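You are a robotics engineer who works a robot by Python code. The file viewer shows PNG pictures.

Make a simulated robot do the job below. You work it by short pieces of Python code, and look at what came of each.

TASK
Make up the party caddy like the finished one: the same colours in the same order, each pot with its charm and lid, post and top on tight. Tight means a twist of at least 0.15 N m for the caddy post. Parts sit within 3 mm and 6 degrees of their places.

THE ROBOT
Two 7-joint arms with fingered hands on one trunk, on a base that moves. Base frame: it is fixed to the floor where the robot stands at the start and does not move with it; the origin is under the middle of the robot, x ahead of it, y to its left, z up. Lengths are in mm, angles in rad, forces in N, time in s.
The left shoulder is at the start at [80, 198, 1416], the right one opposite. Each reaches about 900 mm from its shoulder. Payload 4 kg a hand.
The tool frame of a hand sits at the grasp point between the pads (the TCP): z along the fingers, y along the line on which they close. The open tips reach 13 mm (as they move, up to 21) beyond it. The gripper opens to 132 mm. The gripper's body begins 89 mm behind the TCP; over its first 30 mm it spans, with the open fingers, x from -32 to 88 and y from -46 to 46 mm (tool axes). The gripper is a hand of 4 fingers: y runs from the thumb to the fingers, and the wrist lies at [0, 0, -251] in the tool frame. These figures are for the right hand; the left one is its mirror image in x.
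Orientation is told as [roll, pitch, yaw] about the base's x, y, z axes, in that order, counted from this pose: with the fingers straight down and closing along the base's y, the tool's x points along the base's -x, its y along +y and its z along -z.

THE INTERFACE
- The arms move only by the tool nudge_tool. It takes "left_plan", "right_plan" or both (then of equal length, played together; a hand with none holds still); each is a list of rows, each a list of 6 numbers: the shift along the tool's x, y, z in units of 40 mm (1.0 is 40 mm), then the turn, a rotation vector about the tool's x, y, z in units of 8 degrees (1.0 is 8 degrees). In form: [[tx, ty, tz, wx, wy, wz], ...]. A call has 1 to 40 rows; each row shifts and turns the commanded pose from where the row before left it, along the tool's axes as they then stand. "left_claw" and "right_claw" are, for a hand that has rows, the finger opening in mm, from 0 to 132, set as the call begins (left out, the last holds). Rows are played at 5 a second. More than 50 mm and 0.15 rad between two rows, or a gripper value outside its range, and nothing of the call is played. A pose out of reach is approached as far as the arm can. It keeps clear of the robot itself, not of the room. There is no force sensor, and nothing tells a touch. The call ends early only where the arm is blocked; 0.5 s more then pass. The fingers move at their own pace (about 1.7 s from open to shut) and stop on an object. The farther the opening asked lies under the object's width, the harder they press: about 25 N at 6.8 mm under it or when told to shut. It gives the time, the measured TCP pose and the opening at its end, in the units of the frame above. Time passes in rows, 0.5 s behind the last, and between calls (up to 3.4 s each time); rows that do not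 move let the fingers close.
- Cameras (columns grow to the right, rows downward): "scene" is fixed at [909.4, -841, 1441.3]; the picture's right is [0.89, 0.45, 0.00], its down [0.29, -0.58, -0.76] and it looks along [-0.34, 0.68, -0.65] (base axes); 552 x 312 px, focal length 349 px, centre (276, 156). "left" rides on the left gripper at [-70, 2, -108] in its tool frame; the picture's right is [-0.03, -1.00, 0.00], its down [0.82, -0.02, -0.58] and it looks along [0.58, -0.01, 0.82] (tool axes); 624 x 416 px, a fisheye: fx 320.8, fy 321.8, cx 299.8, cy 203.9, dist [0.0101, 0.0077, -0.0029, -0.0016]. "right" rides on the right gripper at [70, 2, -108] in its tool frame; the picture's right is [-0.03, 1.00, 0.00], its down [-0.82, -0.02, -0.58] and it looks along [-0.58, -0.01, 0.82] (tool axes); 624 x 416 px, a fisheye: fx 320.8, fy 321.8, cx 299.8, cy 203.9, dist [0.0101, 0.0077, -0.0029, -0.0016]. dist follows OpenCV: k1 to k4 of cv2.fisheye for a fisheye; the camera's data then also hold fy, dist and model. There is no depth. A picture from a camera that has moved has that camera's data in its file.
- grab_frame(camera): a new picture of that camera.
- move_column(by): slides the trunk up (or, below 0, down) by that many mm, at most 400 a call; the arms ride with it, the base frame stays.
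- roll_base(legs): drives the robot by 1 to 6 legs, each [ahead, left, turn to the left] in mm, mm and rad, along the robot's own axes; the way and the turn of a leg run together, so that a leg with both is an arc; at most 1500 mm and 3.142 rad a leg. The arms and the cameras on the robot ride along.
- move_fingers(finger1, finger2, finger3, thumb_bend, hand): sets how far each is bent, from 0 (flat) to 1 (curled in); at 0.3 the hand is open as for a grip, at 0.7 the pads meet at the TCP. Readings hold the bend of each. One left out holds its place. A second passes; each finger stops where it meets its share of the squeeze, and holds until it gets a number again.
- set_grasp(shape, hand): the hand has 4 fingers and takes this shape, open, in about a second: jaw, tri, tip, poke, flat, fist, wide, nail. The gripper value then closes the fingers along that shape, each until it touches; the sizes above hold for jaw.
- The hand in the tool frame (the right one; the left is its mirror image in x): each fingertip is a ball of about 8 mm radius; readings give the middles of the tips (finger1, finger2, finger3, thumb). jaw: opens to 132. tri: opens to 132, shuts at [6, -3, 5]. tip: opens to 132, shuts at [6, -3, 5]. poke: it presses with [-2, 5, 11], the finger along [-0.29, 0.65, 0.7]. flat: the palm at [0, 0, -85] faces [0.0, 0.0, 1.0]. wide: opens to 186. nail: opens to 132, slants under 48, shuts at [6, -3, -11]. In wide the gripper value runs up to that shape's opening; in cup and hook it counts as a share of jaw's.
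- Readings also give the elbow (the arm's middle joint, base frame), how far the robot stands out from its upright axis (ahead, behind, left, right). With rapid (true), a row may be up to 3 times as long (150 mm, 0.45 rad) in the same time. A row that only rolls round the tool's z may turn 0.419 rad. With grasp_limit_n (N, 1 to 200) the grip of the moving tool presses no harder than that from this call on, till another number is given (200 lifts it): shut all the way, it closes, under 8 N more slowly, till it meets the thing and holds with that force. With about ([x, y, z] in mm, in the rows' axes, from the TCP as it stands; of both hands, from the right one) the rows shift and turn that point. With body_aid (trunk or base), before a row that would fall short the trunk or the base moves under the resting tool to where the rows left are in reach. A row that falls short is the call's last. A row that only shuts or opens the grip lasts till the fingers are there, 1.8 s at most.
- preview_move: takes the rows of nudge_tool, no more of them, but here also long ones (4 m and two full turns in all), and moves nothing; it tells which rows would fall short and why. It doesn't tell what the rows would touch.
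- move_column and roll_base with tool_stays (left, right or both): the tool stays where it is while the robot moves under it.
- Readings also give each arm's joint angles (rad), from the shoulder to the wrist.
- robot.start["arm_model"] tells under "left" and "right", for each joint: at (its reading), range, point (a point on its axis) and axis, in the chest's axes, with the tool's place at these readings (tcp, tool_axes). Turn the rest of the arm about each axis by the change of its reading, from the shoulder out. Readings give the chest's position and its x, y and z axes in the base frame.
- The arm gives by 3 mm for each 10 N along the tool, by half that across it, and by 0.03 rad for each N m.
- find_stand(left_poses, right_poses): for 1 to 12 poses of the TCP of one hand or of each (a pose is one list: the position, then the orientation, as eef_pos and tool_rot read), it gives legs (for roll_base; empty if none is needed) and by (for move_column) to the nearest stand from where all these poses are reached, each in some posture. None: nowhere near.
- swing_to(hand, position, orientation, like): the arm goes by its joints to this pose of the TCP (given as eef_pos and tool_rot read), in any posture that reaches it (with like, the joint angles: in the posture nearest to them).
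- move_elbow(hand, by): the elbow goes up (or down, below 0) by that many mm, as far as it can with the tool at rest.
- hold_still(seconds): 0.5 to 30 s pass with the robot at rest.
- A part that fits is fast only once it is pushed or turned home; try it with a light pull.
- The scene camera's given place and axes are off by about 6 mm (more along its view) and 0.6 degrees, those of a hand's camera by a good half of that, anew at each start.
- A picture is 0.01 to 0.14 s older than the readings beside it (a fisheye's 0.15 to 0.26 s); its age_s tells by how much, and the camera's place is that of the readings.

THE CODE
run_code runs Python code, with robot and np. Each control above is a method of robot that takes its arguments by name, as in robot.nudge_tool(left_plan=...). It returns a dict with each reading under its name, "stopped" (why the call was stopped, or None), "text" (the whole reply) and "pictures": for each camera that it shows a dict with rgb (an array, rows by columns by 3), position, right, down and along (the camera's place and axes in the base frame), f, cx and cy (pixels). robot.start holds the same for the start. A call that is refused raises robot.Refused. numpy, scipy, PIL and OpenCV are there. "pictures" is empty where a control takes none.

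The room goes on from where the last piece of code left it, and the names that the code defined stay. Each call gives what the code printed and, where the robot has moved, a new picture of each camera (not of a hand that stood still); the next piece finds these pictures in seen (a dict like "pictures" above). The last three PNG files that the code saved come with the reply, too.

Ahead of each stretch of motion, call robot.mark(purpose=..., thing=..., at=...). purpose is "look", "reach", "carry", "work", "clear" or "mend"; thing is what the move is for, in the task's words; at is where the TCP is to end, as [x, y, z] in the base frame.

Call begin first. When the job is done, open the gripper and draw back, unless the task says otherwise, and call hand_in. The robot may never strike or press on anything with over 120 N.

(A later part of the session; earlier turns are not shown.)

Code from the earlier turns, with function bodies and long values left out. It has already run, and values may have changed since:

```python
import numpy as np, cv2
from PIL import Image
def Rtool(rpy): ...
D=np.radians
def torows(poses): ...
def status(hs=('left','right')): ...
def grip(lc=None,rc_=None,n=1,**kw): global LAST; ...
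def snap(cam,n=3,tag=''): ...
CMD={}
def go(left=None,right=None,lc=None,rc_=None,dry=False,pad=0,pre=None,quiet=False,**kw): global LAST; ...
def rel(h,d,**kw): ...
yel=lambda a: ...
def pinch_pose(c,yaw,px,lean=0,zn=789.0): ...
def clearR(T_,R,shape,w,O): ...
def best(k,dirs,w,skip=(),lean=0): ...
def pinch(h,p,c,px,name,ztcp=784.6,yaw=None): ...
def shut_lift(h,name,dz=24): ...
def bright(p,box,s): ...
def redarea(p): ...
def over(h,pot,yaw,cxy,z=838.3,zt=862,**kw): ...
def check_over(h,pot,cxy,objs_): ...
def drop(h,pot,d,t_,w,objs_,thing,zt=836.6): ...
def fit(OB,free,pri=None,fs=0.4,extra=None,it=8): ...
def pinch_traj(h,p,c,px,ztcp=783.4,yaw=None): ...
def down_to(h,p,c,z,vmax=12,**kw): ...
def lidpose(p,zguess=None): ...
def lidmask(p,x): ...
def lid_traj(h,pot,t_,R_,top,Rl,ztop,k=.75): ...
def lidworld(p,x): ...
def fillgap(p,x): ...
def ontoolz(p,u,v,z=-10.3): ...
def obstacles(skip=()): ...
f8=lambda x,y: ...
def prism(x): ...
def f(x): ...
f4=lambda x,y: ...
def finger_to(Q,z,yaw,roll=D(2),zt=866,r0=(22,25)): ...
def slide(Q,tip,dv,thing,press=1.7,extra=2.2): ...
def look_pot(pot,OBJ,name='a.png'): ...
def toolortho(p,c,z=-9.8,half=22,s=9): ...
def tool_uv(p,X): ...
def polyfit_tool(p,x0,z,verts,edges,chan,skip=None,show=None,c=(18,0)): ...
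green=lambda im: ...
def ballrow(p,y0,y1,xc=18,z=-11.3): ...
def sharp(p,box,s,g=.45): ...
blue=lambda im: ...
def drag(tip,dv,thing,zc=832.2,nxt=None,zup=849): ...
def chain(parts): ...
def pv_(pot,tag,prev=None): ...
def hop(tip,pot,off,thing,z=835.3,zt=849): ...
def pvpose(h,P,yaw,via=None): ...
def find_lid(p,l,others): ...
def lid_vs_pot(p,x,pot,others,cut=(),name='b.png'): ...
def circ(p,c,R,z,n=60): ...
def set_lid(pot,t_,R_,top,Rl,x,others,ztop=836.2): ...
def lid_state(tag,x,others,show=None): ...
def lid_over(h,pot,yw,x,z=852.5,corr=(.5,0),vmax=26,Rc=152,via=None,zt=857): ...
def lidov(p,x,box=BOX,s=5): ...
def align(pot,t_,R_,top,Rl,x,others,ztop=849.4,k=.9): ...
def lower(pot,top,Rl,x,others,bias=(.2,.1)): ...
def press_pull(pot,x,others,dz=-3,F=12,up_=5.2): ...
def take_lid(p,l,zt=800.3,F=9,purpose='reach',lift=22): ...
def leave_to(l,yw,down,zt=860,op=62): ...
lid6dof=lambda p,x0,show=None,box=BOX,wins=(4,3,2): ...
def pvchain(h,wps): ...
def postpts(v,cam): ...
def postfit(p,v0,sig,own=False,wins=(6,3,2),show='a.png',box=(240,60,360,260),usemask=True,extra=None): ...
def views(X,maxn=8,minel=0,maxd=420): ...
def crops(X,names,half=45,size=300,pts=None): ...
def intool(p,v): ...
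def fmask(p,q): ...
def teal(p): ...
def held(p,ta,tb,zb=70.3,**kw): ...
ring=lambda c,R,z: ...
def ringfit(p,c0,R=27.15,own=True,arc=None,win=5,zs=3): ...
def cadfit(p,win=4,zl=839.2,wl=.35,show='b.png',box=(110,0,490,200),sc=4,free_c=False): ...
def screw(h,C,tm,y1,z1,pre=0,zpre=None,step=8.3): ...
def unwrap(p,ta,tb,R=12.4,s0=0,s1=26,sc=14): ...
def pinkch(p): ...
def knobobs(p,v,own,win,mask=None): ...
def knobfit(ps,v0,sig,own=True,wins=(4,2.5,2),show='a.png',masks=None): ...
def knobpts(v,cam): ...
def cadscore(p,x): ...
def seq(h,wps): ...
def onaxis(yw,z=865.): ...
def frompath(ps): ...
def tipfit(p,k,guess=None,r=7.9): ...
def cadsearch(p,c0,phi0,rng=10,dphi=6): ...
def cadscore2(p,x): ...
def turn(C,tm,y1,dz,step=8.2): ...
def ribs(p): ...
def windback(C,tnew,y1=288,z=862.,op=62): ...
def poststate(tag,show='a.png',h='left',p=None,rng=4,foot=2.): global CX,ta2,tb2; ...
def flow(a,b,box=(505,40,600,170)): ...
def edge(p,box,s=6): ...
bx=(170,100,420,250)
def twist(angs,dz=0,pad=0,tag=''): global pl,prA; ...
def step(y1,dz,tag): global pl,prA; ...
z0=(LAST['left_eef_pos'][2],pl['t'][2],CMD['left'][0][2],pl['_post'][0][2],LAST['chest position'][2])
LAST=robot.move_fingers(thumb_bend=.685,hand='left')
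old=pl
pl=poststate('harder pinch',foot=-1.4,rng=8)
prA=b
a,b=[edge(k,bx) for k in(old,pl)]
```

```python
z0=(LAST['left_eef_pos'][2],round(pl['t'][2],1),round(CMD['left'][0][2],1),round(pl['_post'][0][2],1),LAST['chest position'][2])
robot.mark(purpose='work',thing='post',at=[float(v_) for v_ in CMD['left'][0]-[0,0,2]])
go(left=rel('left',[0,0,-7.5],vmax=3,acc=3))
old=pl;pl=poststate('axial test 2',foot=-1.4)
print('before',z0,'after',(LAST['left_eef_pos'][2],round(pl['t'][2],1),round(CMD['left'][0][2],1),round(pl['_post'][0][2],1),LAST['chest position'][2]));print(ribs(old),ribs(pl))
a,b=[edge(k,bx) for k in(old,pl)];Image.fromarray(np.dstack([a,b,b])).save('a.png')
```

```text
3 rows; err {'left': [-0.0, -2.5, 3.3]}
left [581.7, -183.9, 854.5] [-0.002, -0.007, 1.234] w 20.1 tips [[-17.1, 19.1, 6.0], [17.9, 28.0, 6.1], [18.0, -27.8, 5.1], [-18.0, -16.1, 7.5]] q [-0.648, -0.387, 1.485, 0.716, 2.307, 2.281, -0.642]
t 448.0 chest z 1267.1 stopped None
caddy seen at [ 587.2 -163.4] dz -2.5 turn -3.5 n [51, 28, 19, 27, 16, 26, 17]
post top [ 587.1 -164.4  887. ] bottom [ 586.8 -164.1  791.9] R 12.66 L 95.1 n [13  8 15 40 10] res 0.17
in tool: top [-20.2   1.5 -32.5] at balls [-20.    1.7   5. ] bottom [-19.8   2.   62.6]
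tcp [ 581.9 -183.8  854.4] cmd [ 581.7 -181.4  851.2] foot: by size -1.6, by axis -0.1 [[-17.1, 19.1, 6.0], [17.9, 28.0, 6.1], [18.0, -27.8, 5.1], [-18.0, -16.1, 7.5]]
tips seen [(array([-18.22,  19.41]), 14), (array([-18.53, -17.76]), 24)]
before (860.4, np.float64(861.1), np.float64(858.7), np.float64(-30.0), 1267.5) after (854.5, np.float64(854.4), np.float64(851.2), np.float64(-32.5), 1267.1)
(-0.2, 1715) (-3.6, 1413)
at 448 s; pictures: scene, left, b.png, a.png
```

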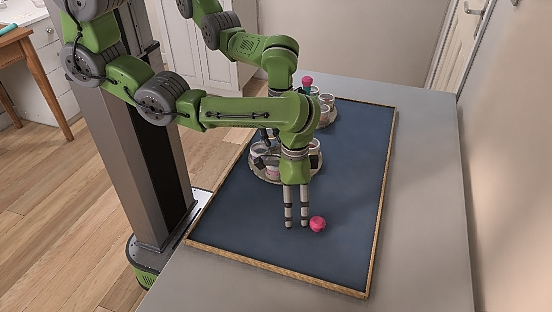

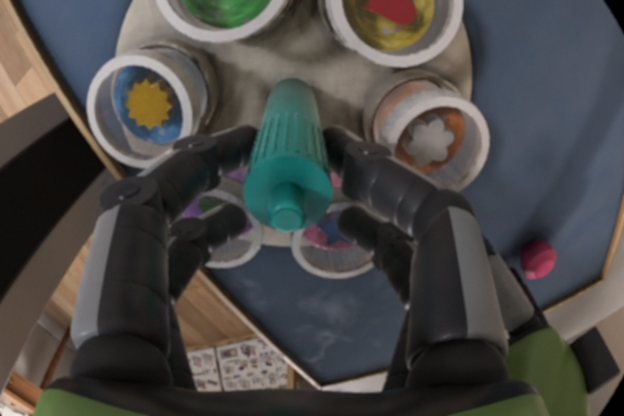

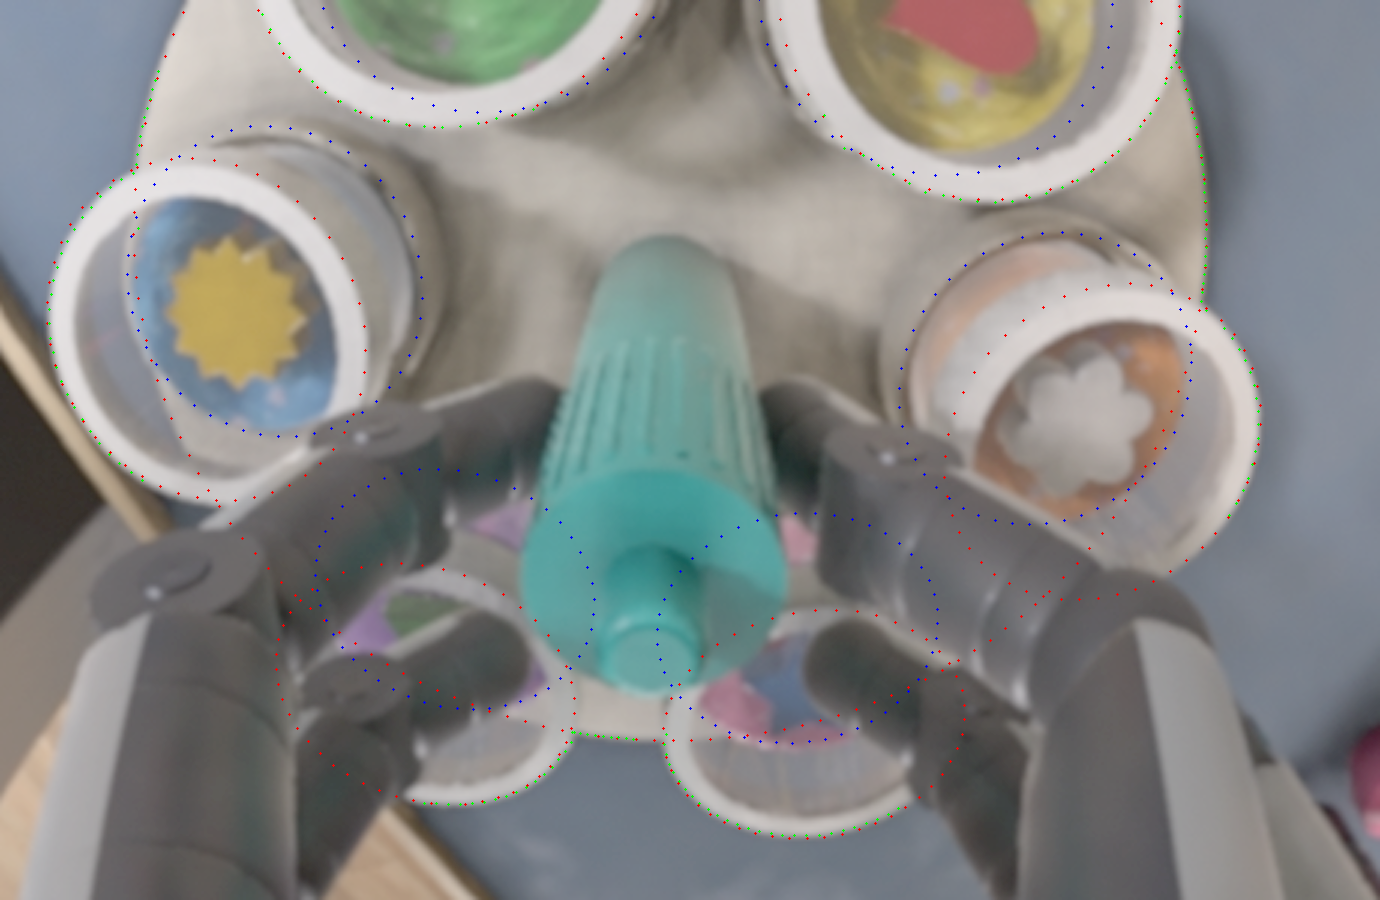

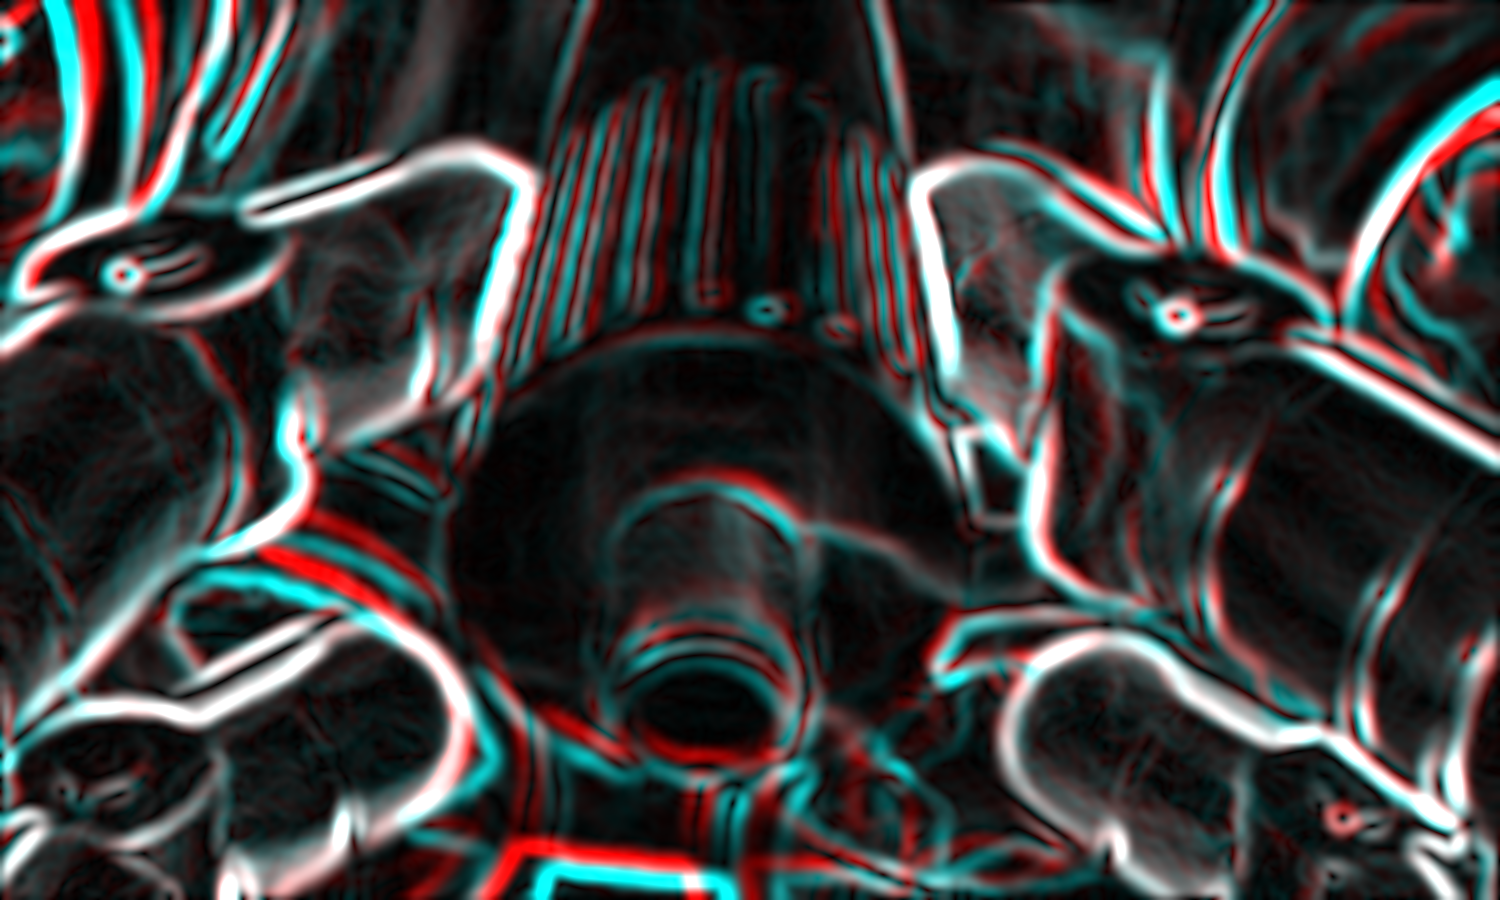

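```python
CB=np.array([587.1,-163.8]);tb5=np.array([0,0,5.])
def sidepose(al,th,back=0,z=None):
    e=np.array([0,-D(th),D(al-180)]);R=Rtool(e);z=883.5-18*np.sin(D(th)) if z is None else z
    return (np.r_[CB,z]-R@(tb5+[0,0,back]),e)
def lin(ps,b,n):
    a=ps[-1];ps+=[(a[0]+(b[0]-a[0])*u,a[1]+(b[1]-a[1])*u) for u in np.linspace(0,1,n+1)[1:]];return ps
for al,th in[(150,70),(165,70),(180,70),(200,70),(150,60),(165,60),(180,60),(200,60),(165,80)]:
    ps=[CMD['left']];lin(ps,(np.array([*CB,918.]),CMD['left'][1]),2);P,e=sidepose(al,th,50);lin(ps,(P+[0,0,20],e),14);lin(ps,sidepose(al,th),3)
    for a in np.linspace(al,al-28,5)[1:]: ps.append(sidepose(a,th))
    print(al,th,robot.preview_move(left_plan=torows(ps))['text'].split('fingertips at')[0][:330].replace('\n',' '))
```

```text
150 70 left hand would fall short: row 16, 17, 18, 19, 20, 21, 22, 23 (row 16: joint 5 at its end (1 is at the shoulder); short by 3.0 mm and 0.105 rad; another posture of the arm reaches the last pose; with body_aid the robot looks for a place from which the rows are in reach) left 
165 70 left hand would fall short: row 21, 22, 23 (row 21: joint 5 at its end (1 is at the shoulder); short by 1.0 mm and 0.052 rad; another posture of the arm reaches the last pose; with body_aid the robot looks for a place from which the rows are in reach) left 
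180 70 every row is in reach left 
200 70 left hand would fall short: row 11, 12, 13, 14, 15, 16, 17, 18, 19 (row 11: the arm would meet the other arm; short by 3.0 mm and 0.087 rad; another posture of the arm reaches the last pose; with body_aid the robot looks for a place from which the rows are in reach) left 
150 60 left hand would fall short: row 16, 20, 21, 22, 23 (row 16: joint 5 at its end (1 is at the shoulder); short by 2.0 mm and 0.07 rad; another posture of the arm reaches the last pose; with body_aid the robot looks for a place from which the rows are in reach) left 
165 60 left hand would fall short: row 21, 22, 23 (row 21: joint 5 at its end (1 is at the shoulder); short by 1.0 mm and 0.052 rad; another posture of the arm reaches the last pose; with body_aid the robot looks for a place from which the rows are in reach) left 
180 60 every row is in reach left 
200 60 left hand would fall short: row 13, 14, 15, 16 (row 13: the arm would meet the other arm; short by 3.0 mm and 0.105 rad; another posture of the arm reaches the last pose; with body_aid the robot looks for a place from which the rows are in reach) left 
165 80 every row is in reach left
at 448 s; pictures: scene
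```

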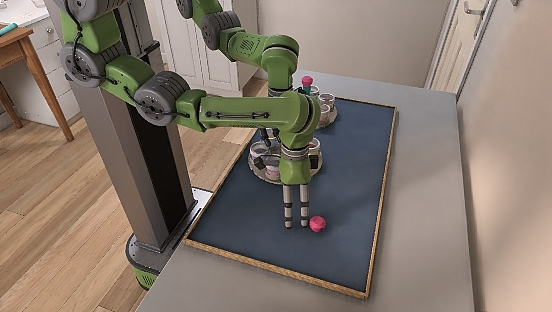

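```python
AL,TH,ZC=179,70,869.5
def axpose(e,tm,z): e=np.array(e,float);return (np.r_[CB,z]-Rtool(e)@np.array(tm,float),e)
robot.mark(purpose='reach',thing='post',at=[float(v_) for v_ in axpose([0,-D(TH),D(AL-180)],[0,.5,5],ZC)[0]])
P0,e0=CMD['left'];e1=np.array([0,-D(TH),D(AL-180)]);Pa=P0+[0,0,6]
ps=[(Pa,e0),(Pa+[0,0,2],e0),axpose(e0,[-15,.5,5],862)]
w=np.r_[.45,.85,np.ones(10),.8,.45,.15];w=np.cumsum(w)/w.sum()
for u in w: ps.append(axpose(e0+(e1-e0)*u,[-15*(1-min(1,u*2)),.5,5],862+(ZC-862)*min(1,u*3)))
rows=np.array(torows(ps));print(np.abs(rows[:,:3]).max()*40,np.linalg.norm(rows[:,3:],axis=1).max()*D(8))
chk=[CMD['left']]+ps+[axpose([0,-D(TH),D(a-180)],[0,.5,5],ZC) for a in np.linspace(AL,AL-28,5)[1:]]
txt=robot.preview_move(left_plan=torows(chk))['text'];print(txt[:400])
assert 'every row is in reach' in txt
go(left=frompath([(P0,e0),(Pa,e0)]),right=rel('right',[0,0,-1.5],vmax=3,acc=3),quiet=True)
go(left=frompath(ps),lc=40)
pl=snap('left',4,'side open');prA=snap('right',3,'hold f');Image.fromarray(bright(pl,(100,0,500,330),3)).save('a.png')
for tip in LAST['left_fingertips']: print(np.round(pl['t']+pl['R']@np.array(tip),1))
```

```text
7.800000000000068 0.1379761211038316
left hand would fall short: row 22 (row 22: joint 2, 5 at its end (1 is at the shoulder); short by 2.0 mm and 0.052 rad; another posture of the arm reaches the last pose; with body_aid the robot looks for a place from which the rows are in reach)
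left fingertips at the last pose, as now bent (base frame): [[603.0, -152.0, 885.0], [595.0, -138.0, 852.0], [568.0, -187.0, 852.0], [587.0, -184.0, 885.
Traceback (most recent call last):
  File "code260", line 11, in <module>
    assert 'every row is in reach' in txt
           ^^^^^^^^^^^^^^^^^^^^^^^^^^^^^^
AssertionError
at 448 s; pictures: scene
```

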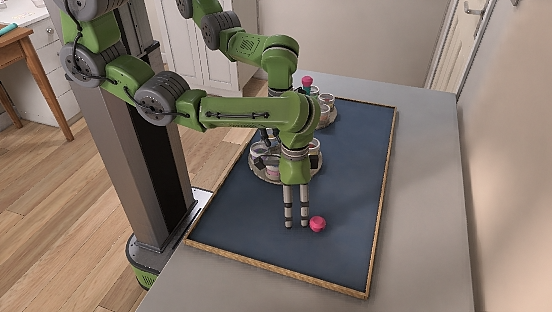

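```python
def sideplan(AL,TH,ZC):
    P0,e0=CMD['left'];e1=np.array([0,-D(TH),D(AL-180)]);Pa=P0+[0,0,6]
    ps=[(Pa,e0),(Pa+[0,0,2],e0),axpose(e0,[-15,.5,5],862)]
    w=np.r_[.45,.85,np.ones(10),.8,.45,.15];w=np.cumsum(w)/w.sum()
    for u in w: ps.append(axpose(e0+(e1-e0)*u,[-15*(1-min(1,u*2)),.5,5],862+(ZC-862)*min(1,u*3)))
    return ps
for al,th in[(183,70),(187,70),(191,70),(183,73),(187,73)]:
    chk=[CMD['left']]+sideplan(al,th,ZC)+[axpose([0,-D(th),D(a-180)],[0,.5,5],ZC) for a in np.linspace(al,al-32,9)[1:]]
    print(al,th,robot.preview_move(left_plan=torows(chk))['text'].split('fingertips at')[0][:200].replace('\n',' '))
```

```text
183 70 left hand would fall short: row 26 (row 26: joint 2, 5 at its end (1 is at the shoulder); short by 1.0 mm and 0.052 rad; another posture of the arm reaches the last pose; with body_aid the robot looks
187 70 left hand would fall short: row 12, 13, 14, 15, 16 (row 12: the arm would meet the other arm; short by 0.0 mm and 0.052 rad; another posture of the arm reaches the last pose; with body_aid the robot l
191 70 left hand would fall short: row 12, 13, 14, 15, 16, 17 (row 12: the arm would meet the other arm; short by 1.0 mm and 0.087 rad; another posture of the arm reaches the last pose; with body_aid the rob
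183 73 left hand would fall short: row 26 (row 26: joint 2 at its end (1 is at the shoulder); short by 0.0 mm and 0.052 rad; another posture of the arm reaches the last pose; with body_aid the robot looks fo
187 73 left hand would fall short: row 12, 13, 14, 15, 16, 17 (row 12: the arm would meet the other arm; short by 1.0 mm and 0.122 rad; another posture of the arm reaches the last pose; with body_aid the rob
at 448 s; pictures: scene
```

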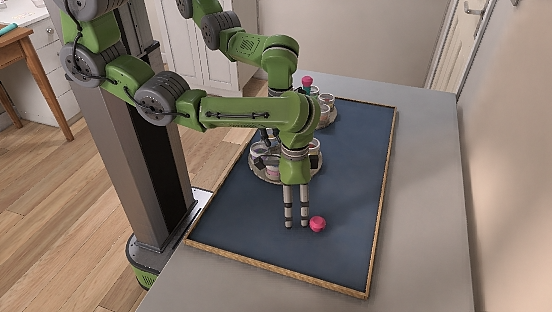

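```python
AL,TH=181,70
robot.mark(purpose='reach',thing='post',at=[float(v_) for v_ in axpose([0,-D(TH),D(AL-180)],[0,.5,5],ZC)[0]])
ps=sideplan(AL,TH,ZC);P0,e0=CMD['left']
go(left=frompath([(P0,e0),ps[0]]),right=rel('right',[0,0,-1.5],vmax=3,acc=3),quiet=True)
go(left=frompath(ps),lc=40)
pl=snap('left',4,'side open');prA=snap('right',3,'hold f');Image.fromarray(bright(pl,(100,0,500,330),3)).save('a.png')
for tip in LAST['left_fingertips']: print(np.round(pl['t']+pl['R']@np.array(tip),1))
```

```text
17 rows; err {'left': [0.5, -2.8, -1.0]}
left [582.9, -167.2, 870.2] [-0.005, -1.22, 0.016] w 41.0 tips [[-18.0, 27.9, 4.9], [17.9, 28.0, 6.1], [18.0, -27.8, 5.1], [-19.1, -28.3, 4.9]] q [-1.133, -1.04, 1.236, 1.279, 1.592, 1.203, -0.431]
t 453.1 chest z 1264.5 stopped None
[ 593.2 -138.2  885.7]
[ 582.  -138.4  851.6]
[ 581.7 -194.2  852. ]
[ 594.3 -194.4  886.9]
at 453 s; pictures: scene, left, a.png
```

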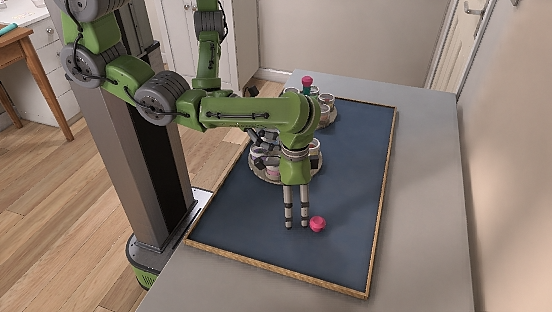

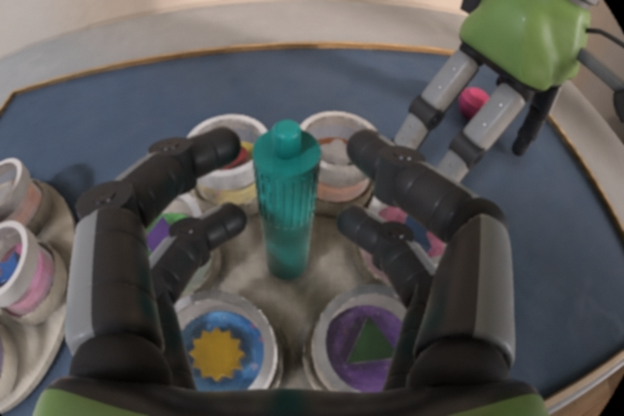

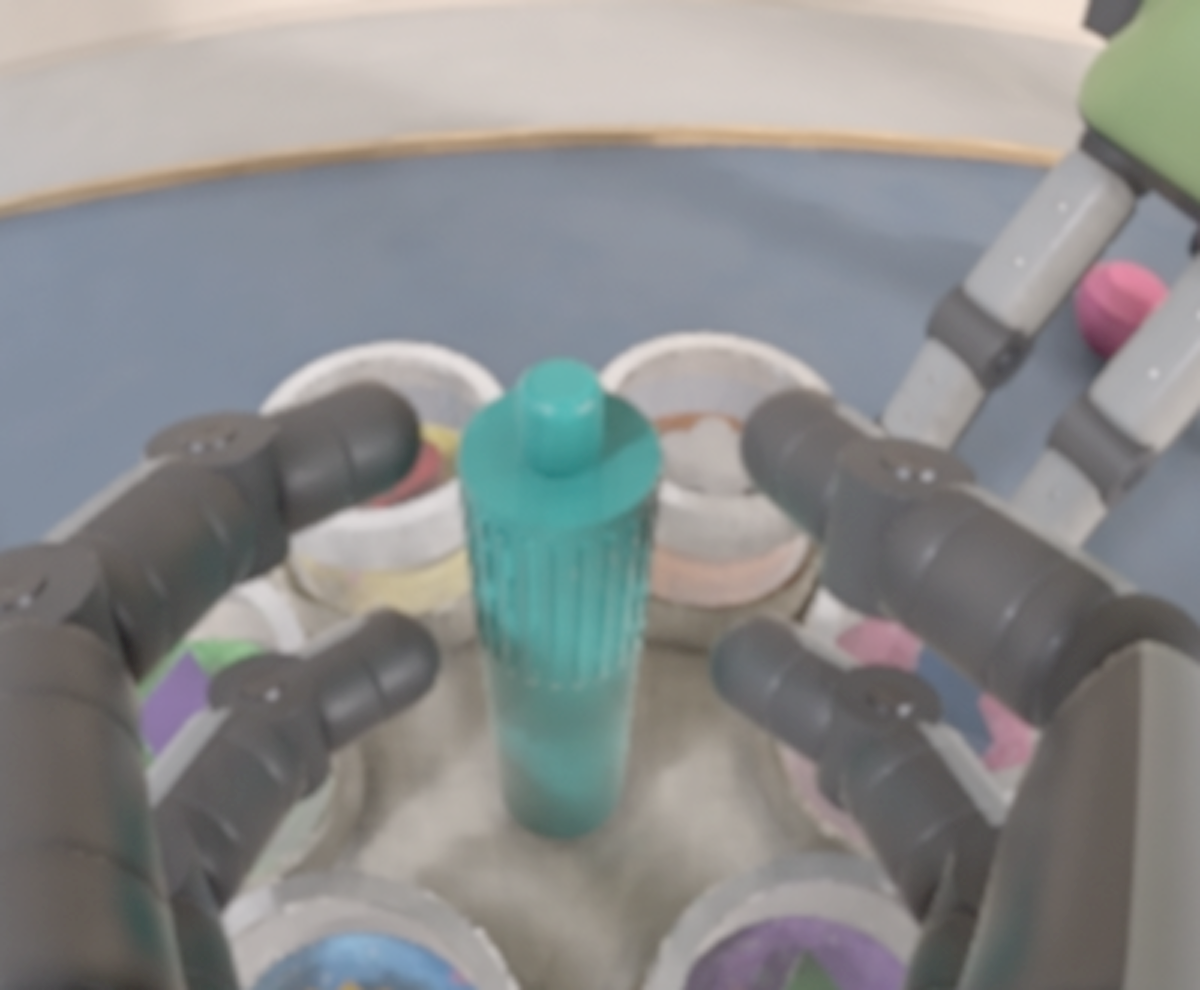

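```python
def sidestate(p,show='a.png'):
    v=postfit(p,[587.3,-163.7,890,0,0,12.6,95.1],[3,3,3,.3,.3,.05,.05],box=(220,100,360,300),show=show,wins=(6,3,2),usemask=p['r']['left_width']<30)
    T_=v[:3];print('tcp',np.round(p['t'],1),'cmd',np.round(CMD['left'][0],1))
    for tip in p['r']['left_fingertips']:
        W=p['t']+p['R']@np.array(tip);f=p['R'][:2,2]/np.linalg.norm(p['R'][:2,2]);d=W[:2]-T_[:2];print('tip fwd %.1f side %.1f below top %.1f'%(d@f,d@p['R'][:2,1],T_[2]-W[2]))
    p['_v']=v;return v
v=sidestate(pl);pl['_cx']=np.array([10,4.4,0,-3.5]);x=cadfit(pl,show='b.png',box=(100,60,500,400),sc=3)
```

```text
post top [ 588.8 -163.4  889.2] bottom [ 588.8 -163.3  794.1] R 12.56 L 95.1 n [16 18 22 31  9] res 0.18
tcp [ 582.8 -166.3  870.6] cmd [ 582.4 -164.4  871.2]
tip fwd 4.7 side 25.1 below top 3.5
tip fwd -6.5 side 25.1 below top 37.6
tip fwd -7.4 side -30.7 below top 37.2
tip fwd 5.2 side -31.1 below top 2.3
caddy seen at [ 587.5 -164.6] dz 0.1 turn -3.0 n [7, 29, 26, 21, 6]
at 453 s; pictures: a.png, b.png
```

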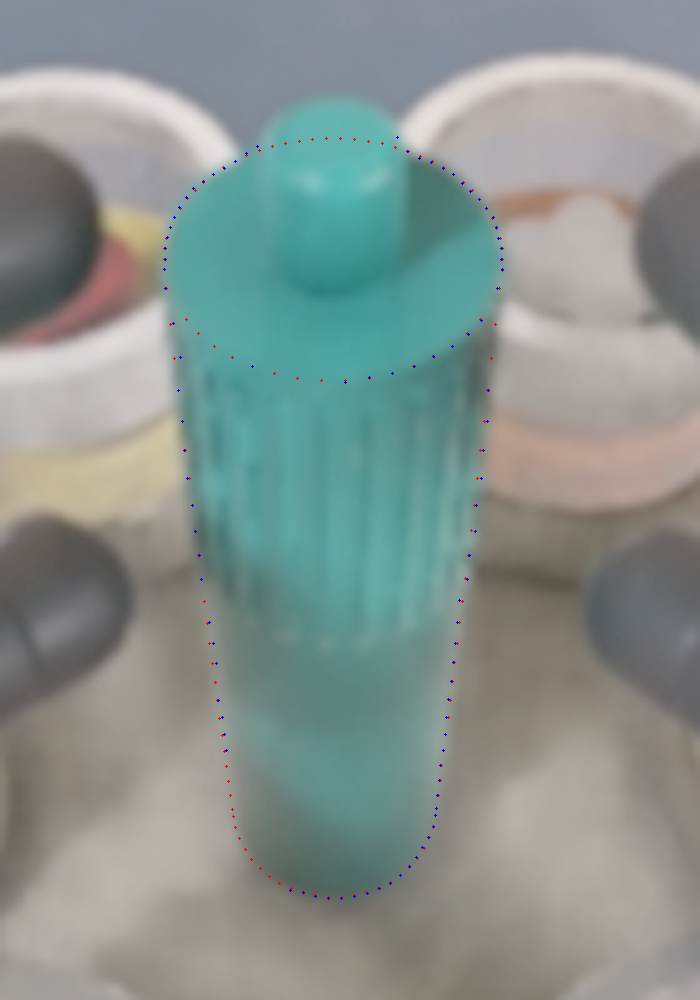

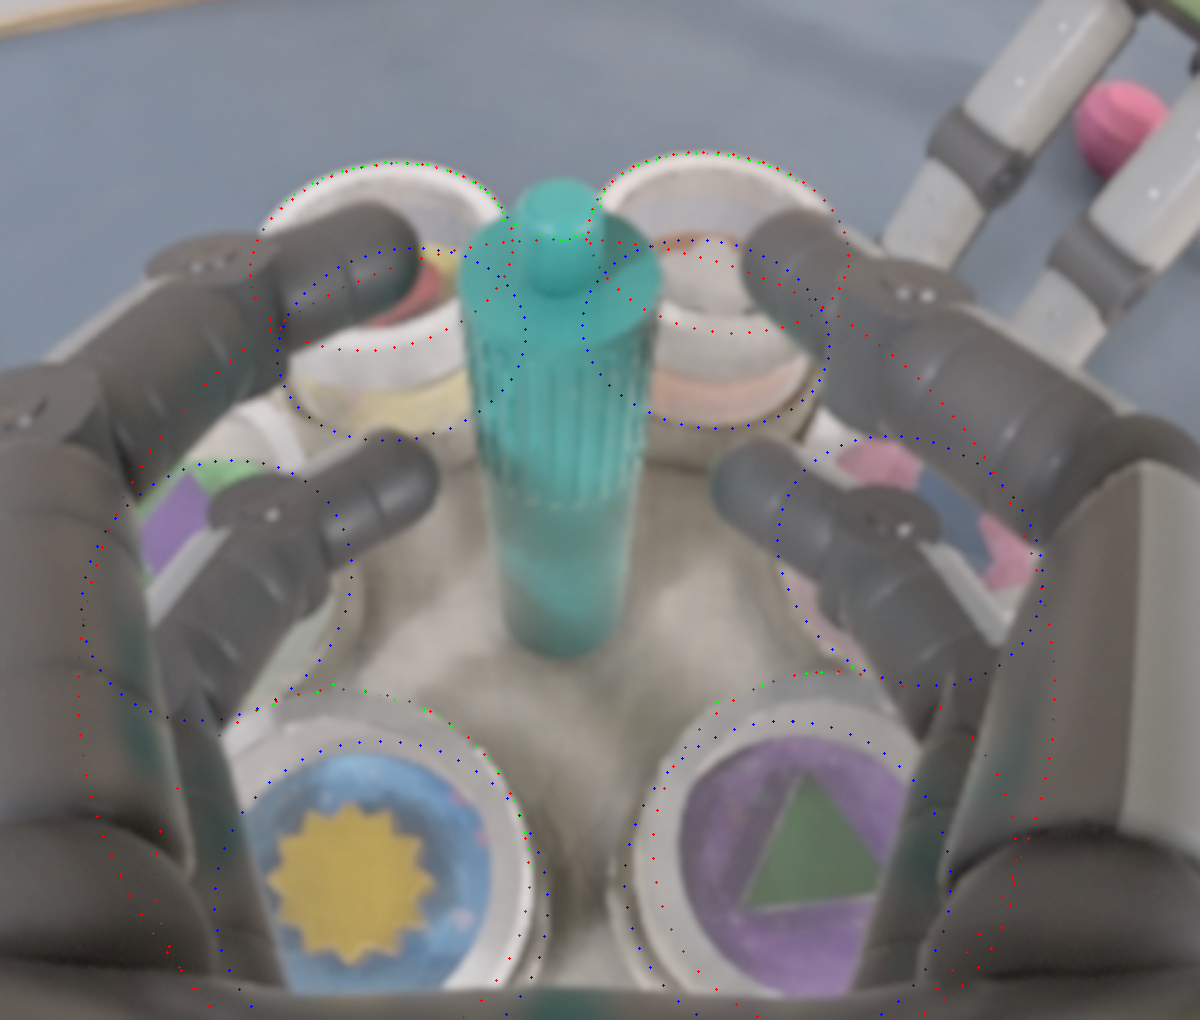

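```python
import inspect
pl=snap('left',4,'s0'); v=sidestate(pl)
pr0=snap('right',3,'s0r'); ps=snap('scene',3,'s0s')
Image.fromarray(np.hstack([bright(pl,(0,0,624,416),1),bright(pr0,(0,0,624,416),1)])).save('b.png')
Image.fromarray(bright(ps,(120,40,420,240),4)).save('c.png')
```

```text
post top [ 588.8 -163.4  889.1] bottom [ 588.8 -163.3  794. ] R 12.56 L 95.1 n [15 16 22 31  7] res 0.18
tcp [ 582.8 -166.3  870.6] cmd [ 582.4 -164.4  871.2]
tip fwd 4.7 side 25.1 below top 3.5
tip fwd -6.5 side 25.1 below top 37.6
tip fwd -7.4 side -30.7 below top 37.2
tip fwd 5.1 side -31.1 below top 2.2
at 453 s; pictures: a.png, b.png, c.png
```

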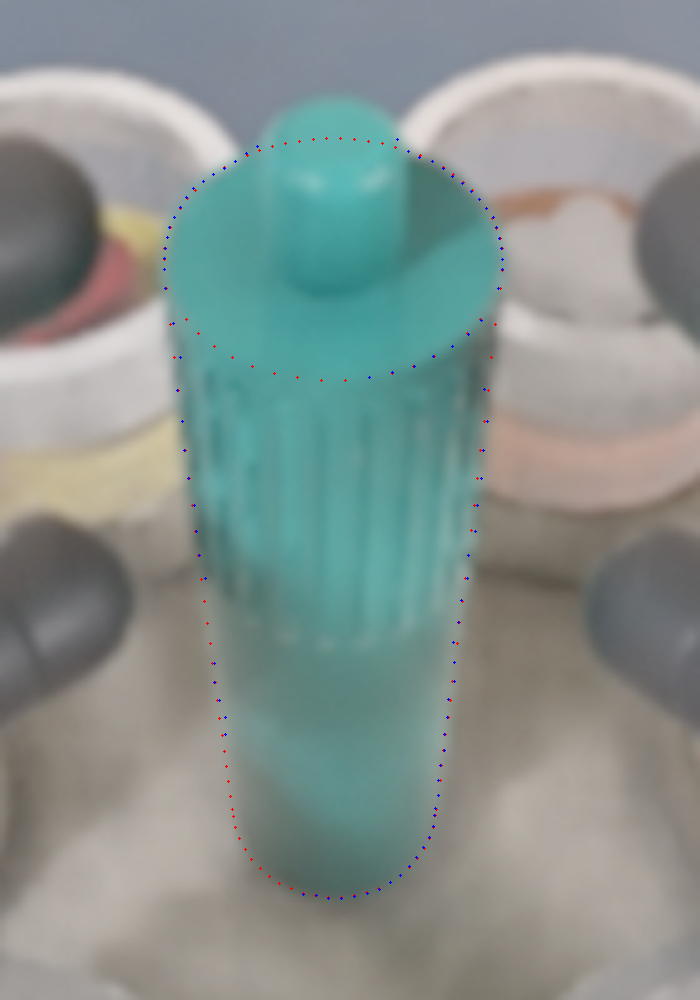

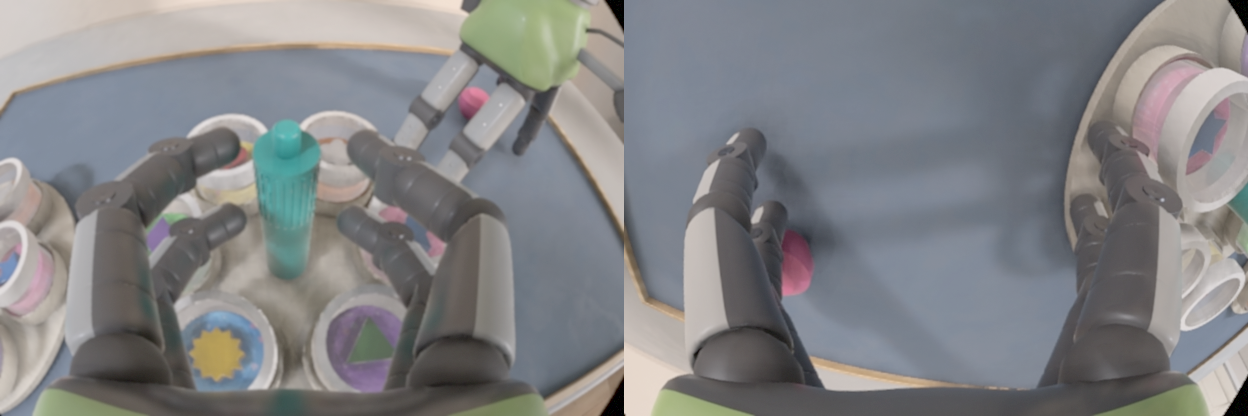

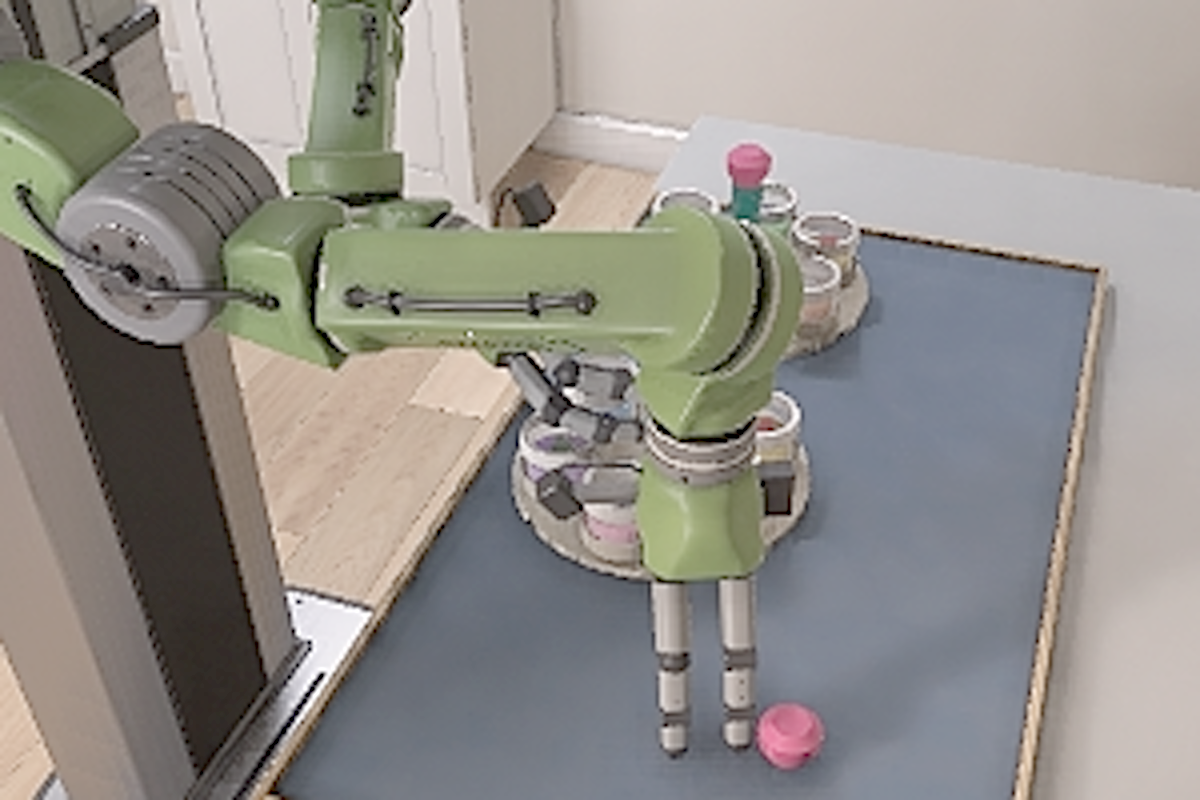

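```python
P0,e0=CMD['left']
P1=P0+np.array([0.5,2.3,-1.3])
robot.mark(purpose='reach',thing='caddy post',at=P1.tolist())
go(left=frompath(lin([(P0,e0)],(P1,e0),2)),pad=1)
pl=snap('left',4,'s1'); v=sidestate(pl)
```

```text
2 rows; err {'left': [0.9, -0.9, 0.3]}
left [583.8, -163.0, 870.2] [-0.003, -1.22, 0.016] w 41.0 tips [[-18.0, 27.9, 4.9], [17.9, 28.0, 6.1], [18.0, -27.8, 5.1], [-19.1, -28.3, 4.9]] q [-1.124, -1.031, 1.203, 1.321, 1.606, 1.199, -0.456]
t 453.9 chest z 1261.6 stopped None
post top [ 588.9 -162.2  889.9] bottom [ 588.9 -162.1  794.8] R 12.56 L 95.1 n [15 17 23 30  6] res 0.19
tcp [ 584.1 -163.4  869.5] cmd [ 582.9 -162.1  869.9]
tip fwd 5.9 side 26.8 below top 5.3
tip fwd -5.3 side 26.8 below top 39.4
tip fwd -6.3 side -29.0 below top 39.1
tip fwd 6.3 side -29.4 below top 4.1
at 454 s; pictures: scene, a.png
```

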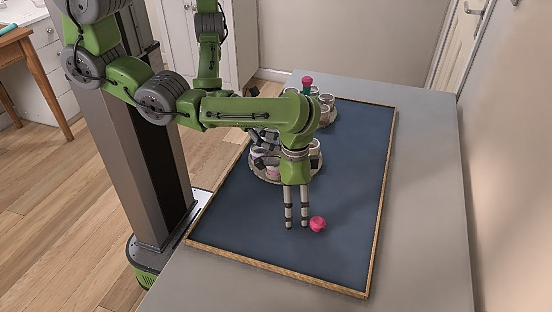

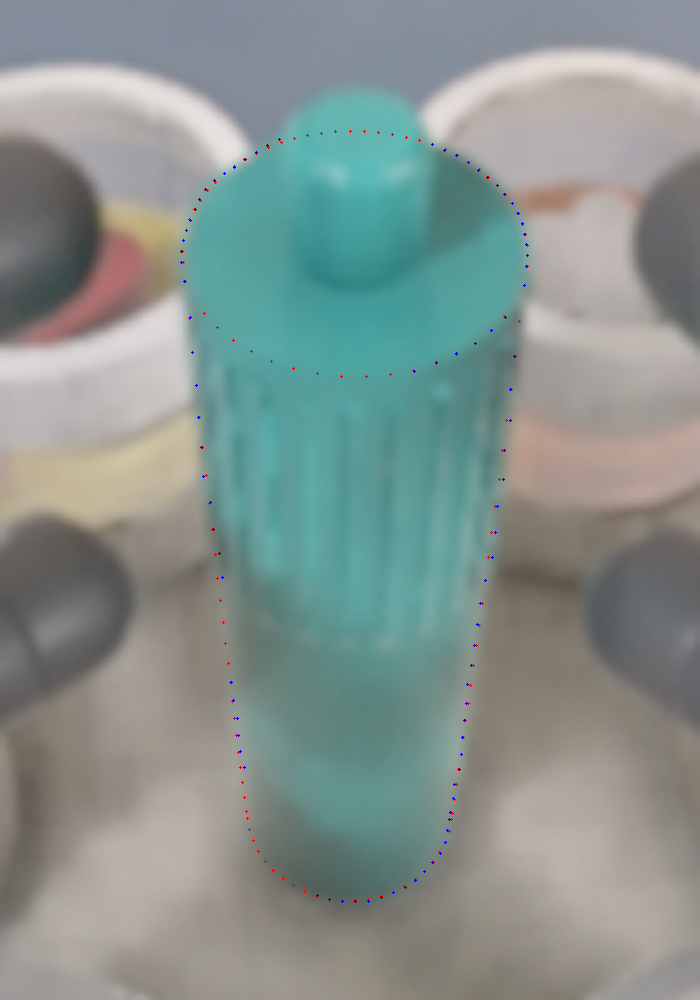

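```python
robot.mark(purpose='reach',thing='caddy post',at=CMD['left'][0].tolist())
grip(lc=0,n=3,grasp_limit_n=200)
pl=snap('left',4,'s2'); v=sidestate(pl)
pr1=snap('right',3,'s2r'); print('flow',flow(pr0,pr1))
Image.fromarray(np.hstack([bright(pl,(140,60,440,330),3)])).save('b.png')
```

```text
left [584.8, -165.1, 869.4] [0.014, -1.213, -0.005] w 17.7 tips [[-18.4, 17.4, 3.6], [18.5, 16.9, 4.3], [17.9, -15.3, 4.0], [-19.2, -14.0, 4.1]] q [-1.122, -1.033, 1.21, 1.319, 1.616, 1.199, -0.469]
t 455.8 chest z 1261.7 stopped None
post top [ 589.2 -163.5  889.5] bottom [ 589.3 -163.   794.4] R 12.60 L 95.1 n [15 11 17  8  6] res 0.15
tcp [ 584.8 -164.8  869.1] cmd [ 582.9 -162.1  869.9]
tip fwd 5.5 side 16.1 below top 4.4
tip fwd -6.8 side 15.7 below top 39.2
tip fwd -6.9 side -16.5 below top 38.6
tip fwd 6.2 side -15.3 below top 3.9
flow (0.2, 0.4, 0.87)
at 456 s; pictures: scene, left, a.png, b.png
```

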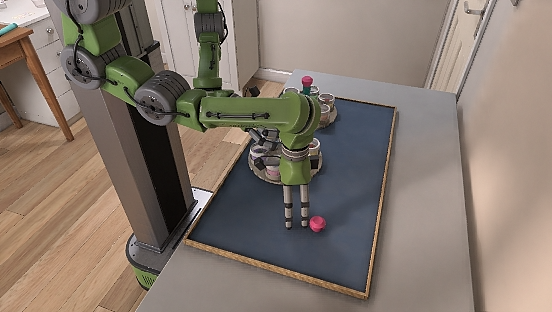

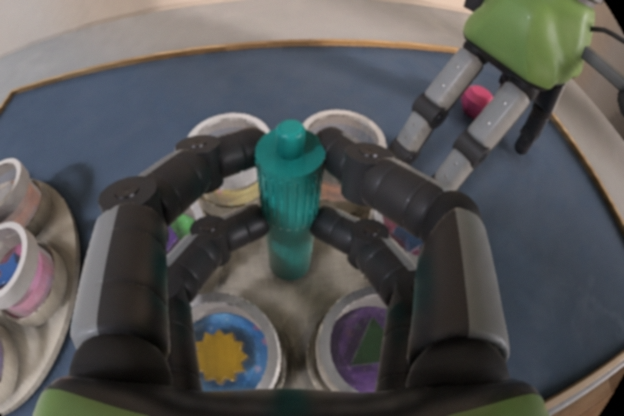

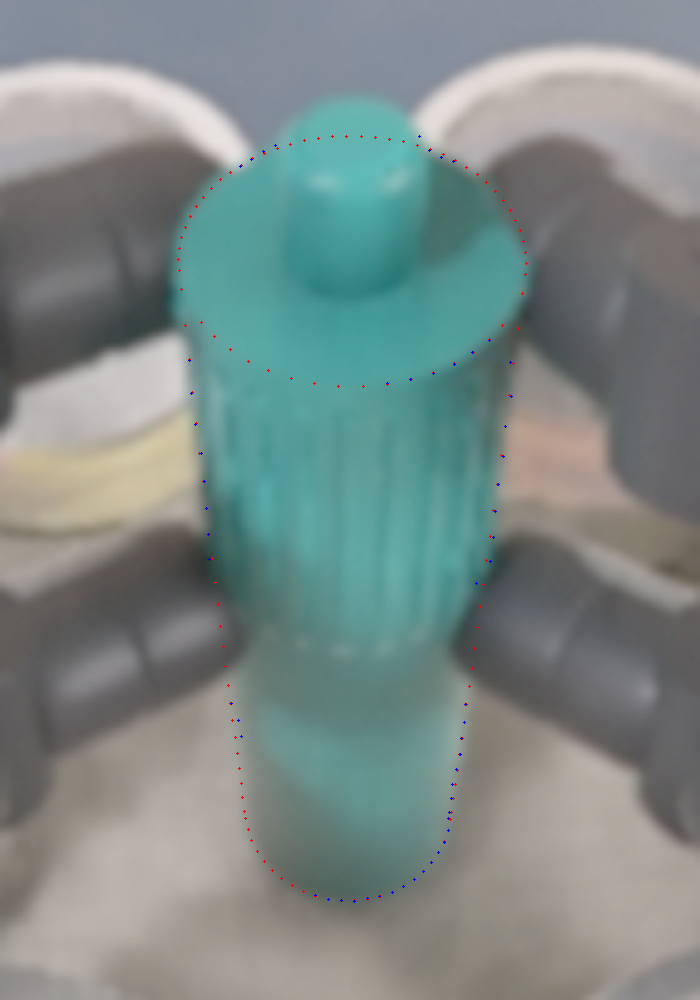

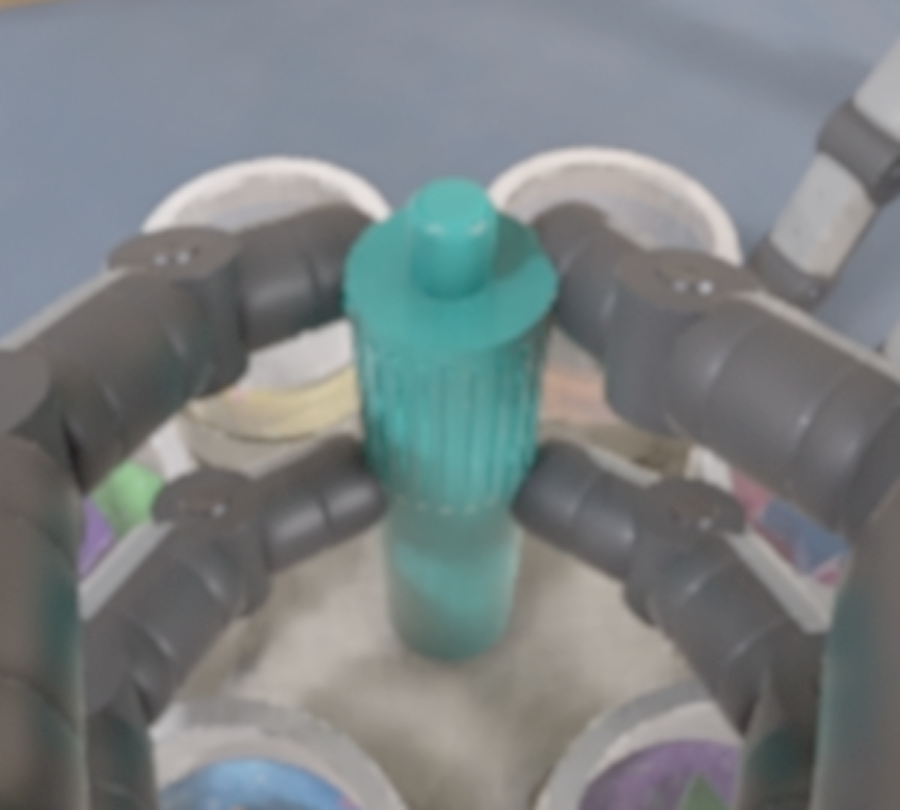

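```python
P0,e0=CMD['left']
tm=np.array([0,.5,4.5])
A0=P0+Rtool(e0)@tm; A1=np.array([587.7,-163.0,A0[2]])
def sp(a,A):
    e=np.array([0,-D(70),D(a-180)]);return (A-Rtool(e)@tm,e)
path=[sp(a,A0+(A1-A0)*min(1,i/2)) for i,a in enumerate([181,179.5,177,174.5,172,170.5,170])]
print(A0,[np.round(p[0],1) for p in path])
robot.mark(purpose='work',thing='caddy post',at=path[-1][0].tolist())
plA=pl
go(left=frompath(path))
pl=snap('left',4,'s3'); v=sidestate(pl,show=None)
pr2=snap('right',3,'s3r'); print('flow',flow(pr0,pr2))
Image.fromarray(np.hstack([bright(plA,(220,100,360,300),5),bright(pl,(220,100,360,300),5)])).save('b.png')
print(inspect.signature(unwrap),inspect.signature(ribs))
```

```text
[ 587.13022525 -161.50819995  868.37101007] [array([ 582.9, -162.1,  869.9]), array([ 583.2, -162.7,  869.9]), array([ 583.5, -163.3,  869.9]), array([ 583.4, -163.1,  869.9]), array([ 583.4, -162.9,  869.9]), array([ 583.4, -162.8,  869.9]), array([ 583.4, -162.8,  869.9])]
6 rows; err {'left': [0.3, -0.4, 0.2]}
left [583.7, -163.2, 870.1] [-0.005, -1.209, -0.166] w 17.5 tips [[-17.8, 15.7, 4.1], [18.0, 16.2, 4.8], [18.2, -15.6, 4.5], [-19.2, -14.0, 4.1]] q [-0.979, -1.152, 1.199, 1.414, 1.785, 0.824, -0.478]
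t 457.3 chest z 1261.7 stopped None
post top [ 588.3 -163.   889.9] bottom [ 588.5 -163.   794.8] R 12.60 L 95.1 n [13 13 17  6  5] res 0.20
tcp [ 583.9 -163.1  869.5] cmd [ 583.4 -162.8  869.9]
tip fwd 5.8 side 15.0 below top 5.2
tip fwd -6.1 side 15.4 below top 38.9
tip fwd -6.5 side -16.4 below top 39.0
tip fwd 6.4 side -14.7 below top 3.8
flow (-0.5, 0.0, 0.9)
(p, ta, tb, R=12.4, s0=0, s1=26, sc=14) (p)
at 457 s; pictures: scene, left, b.png
```

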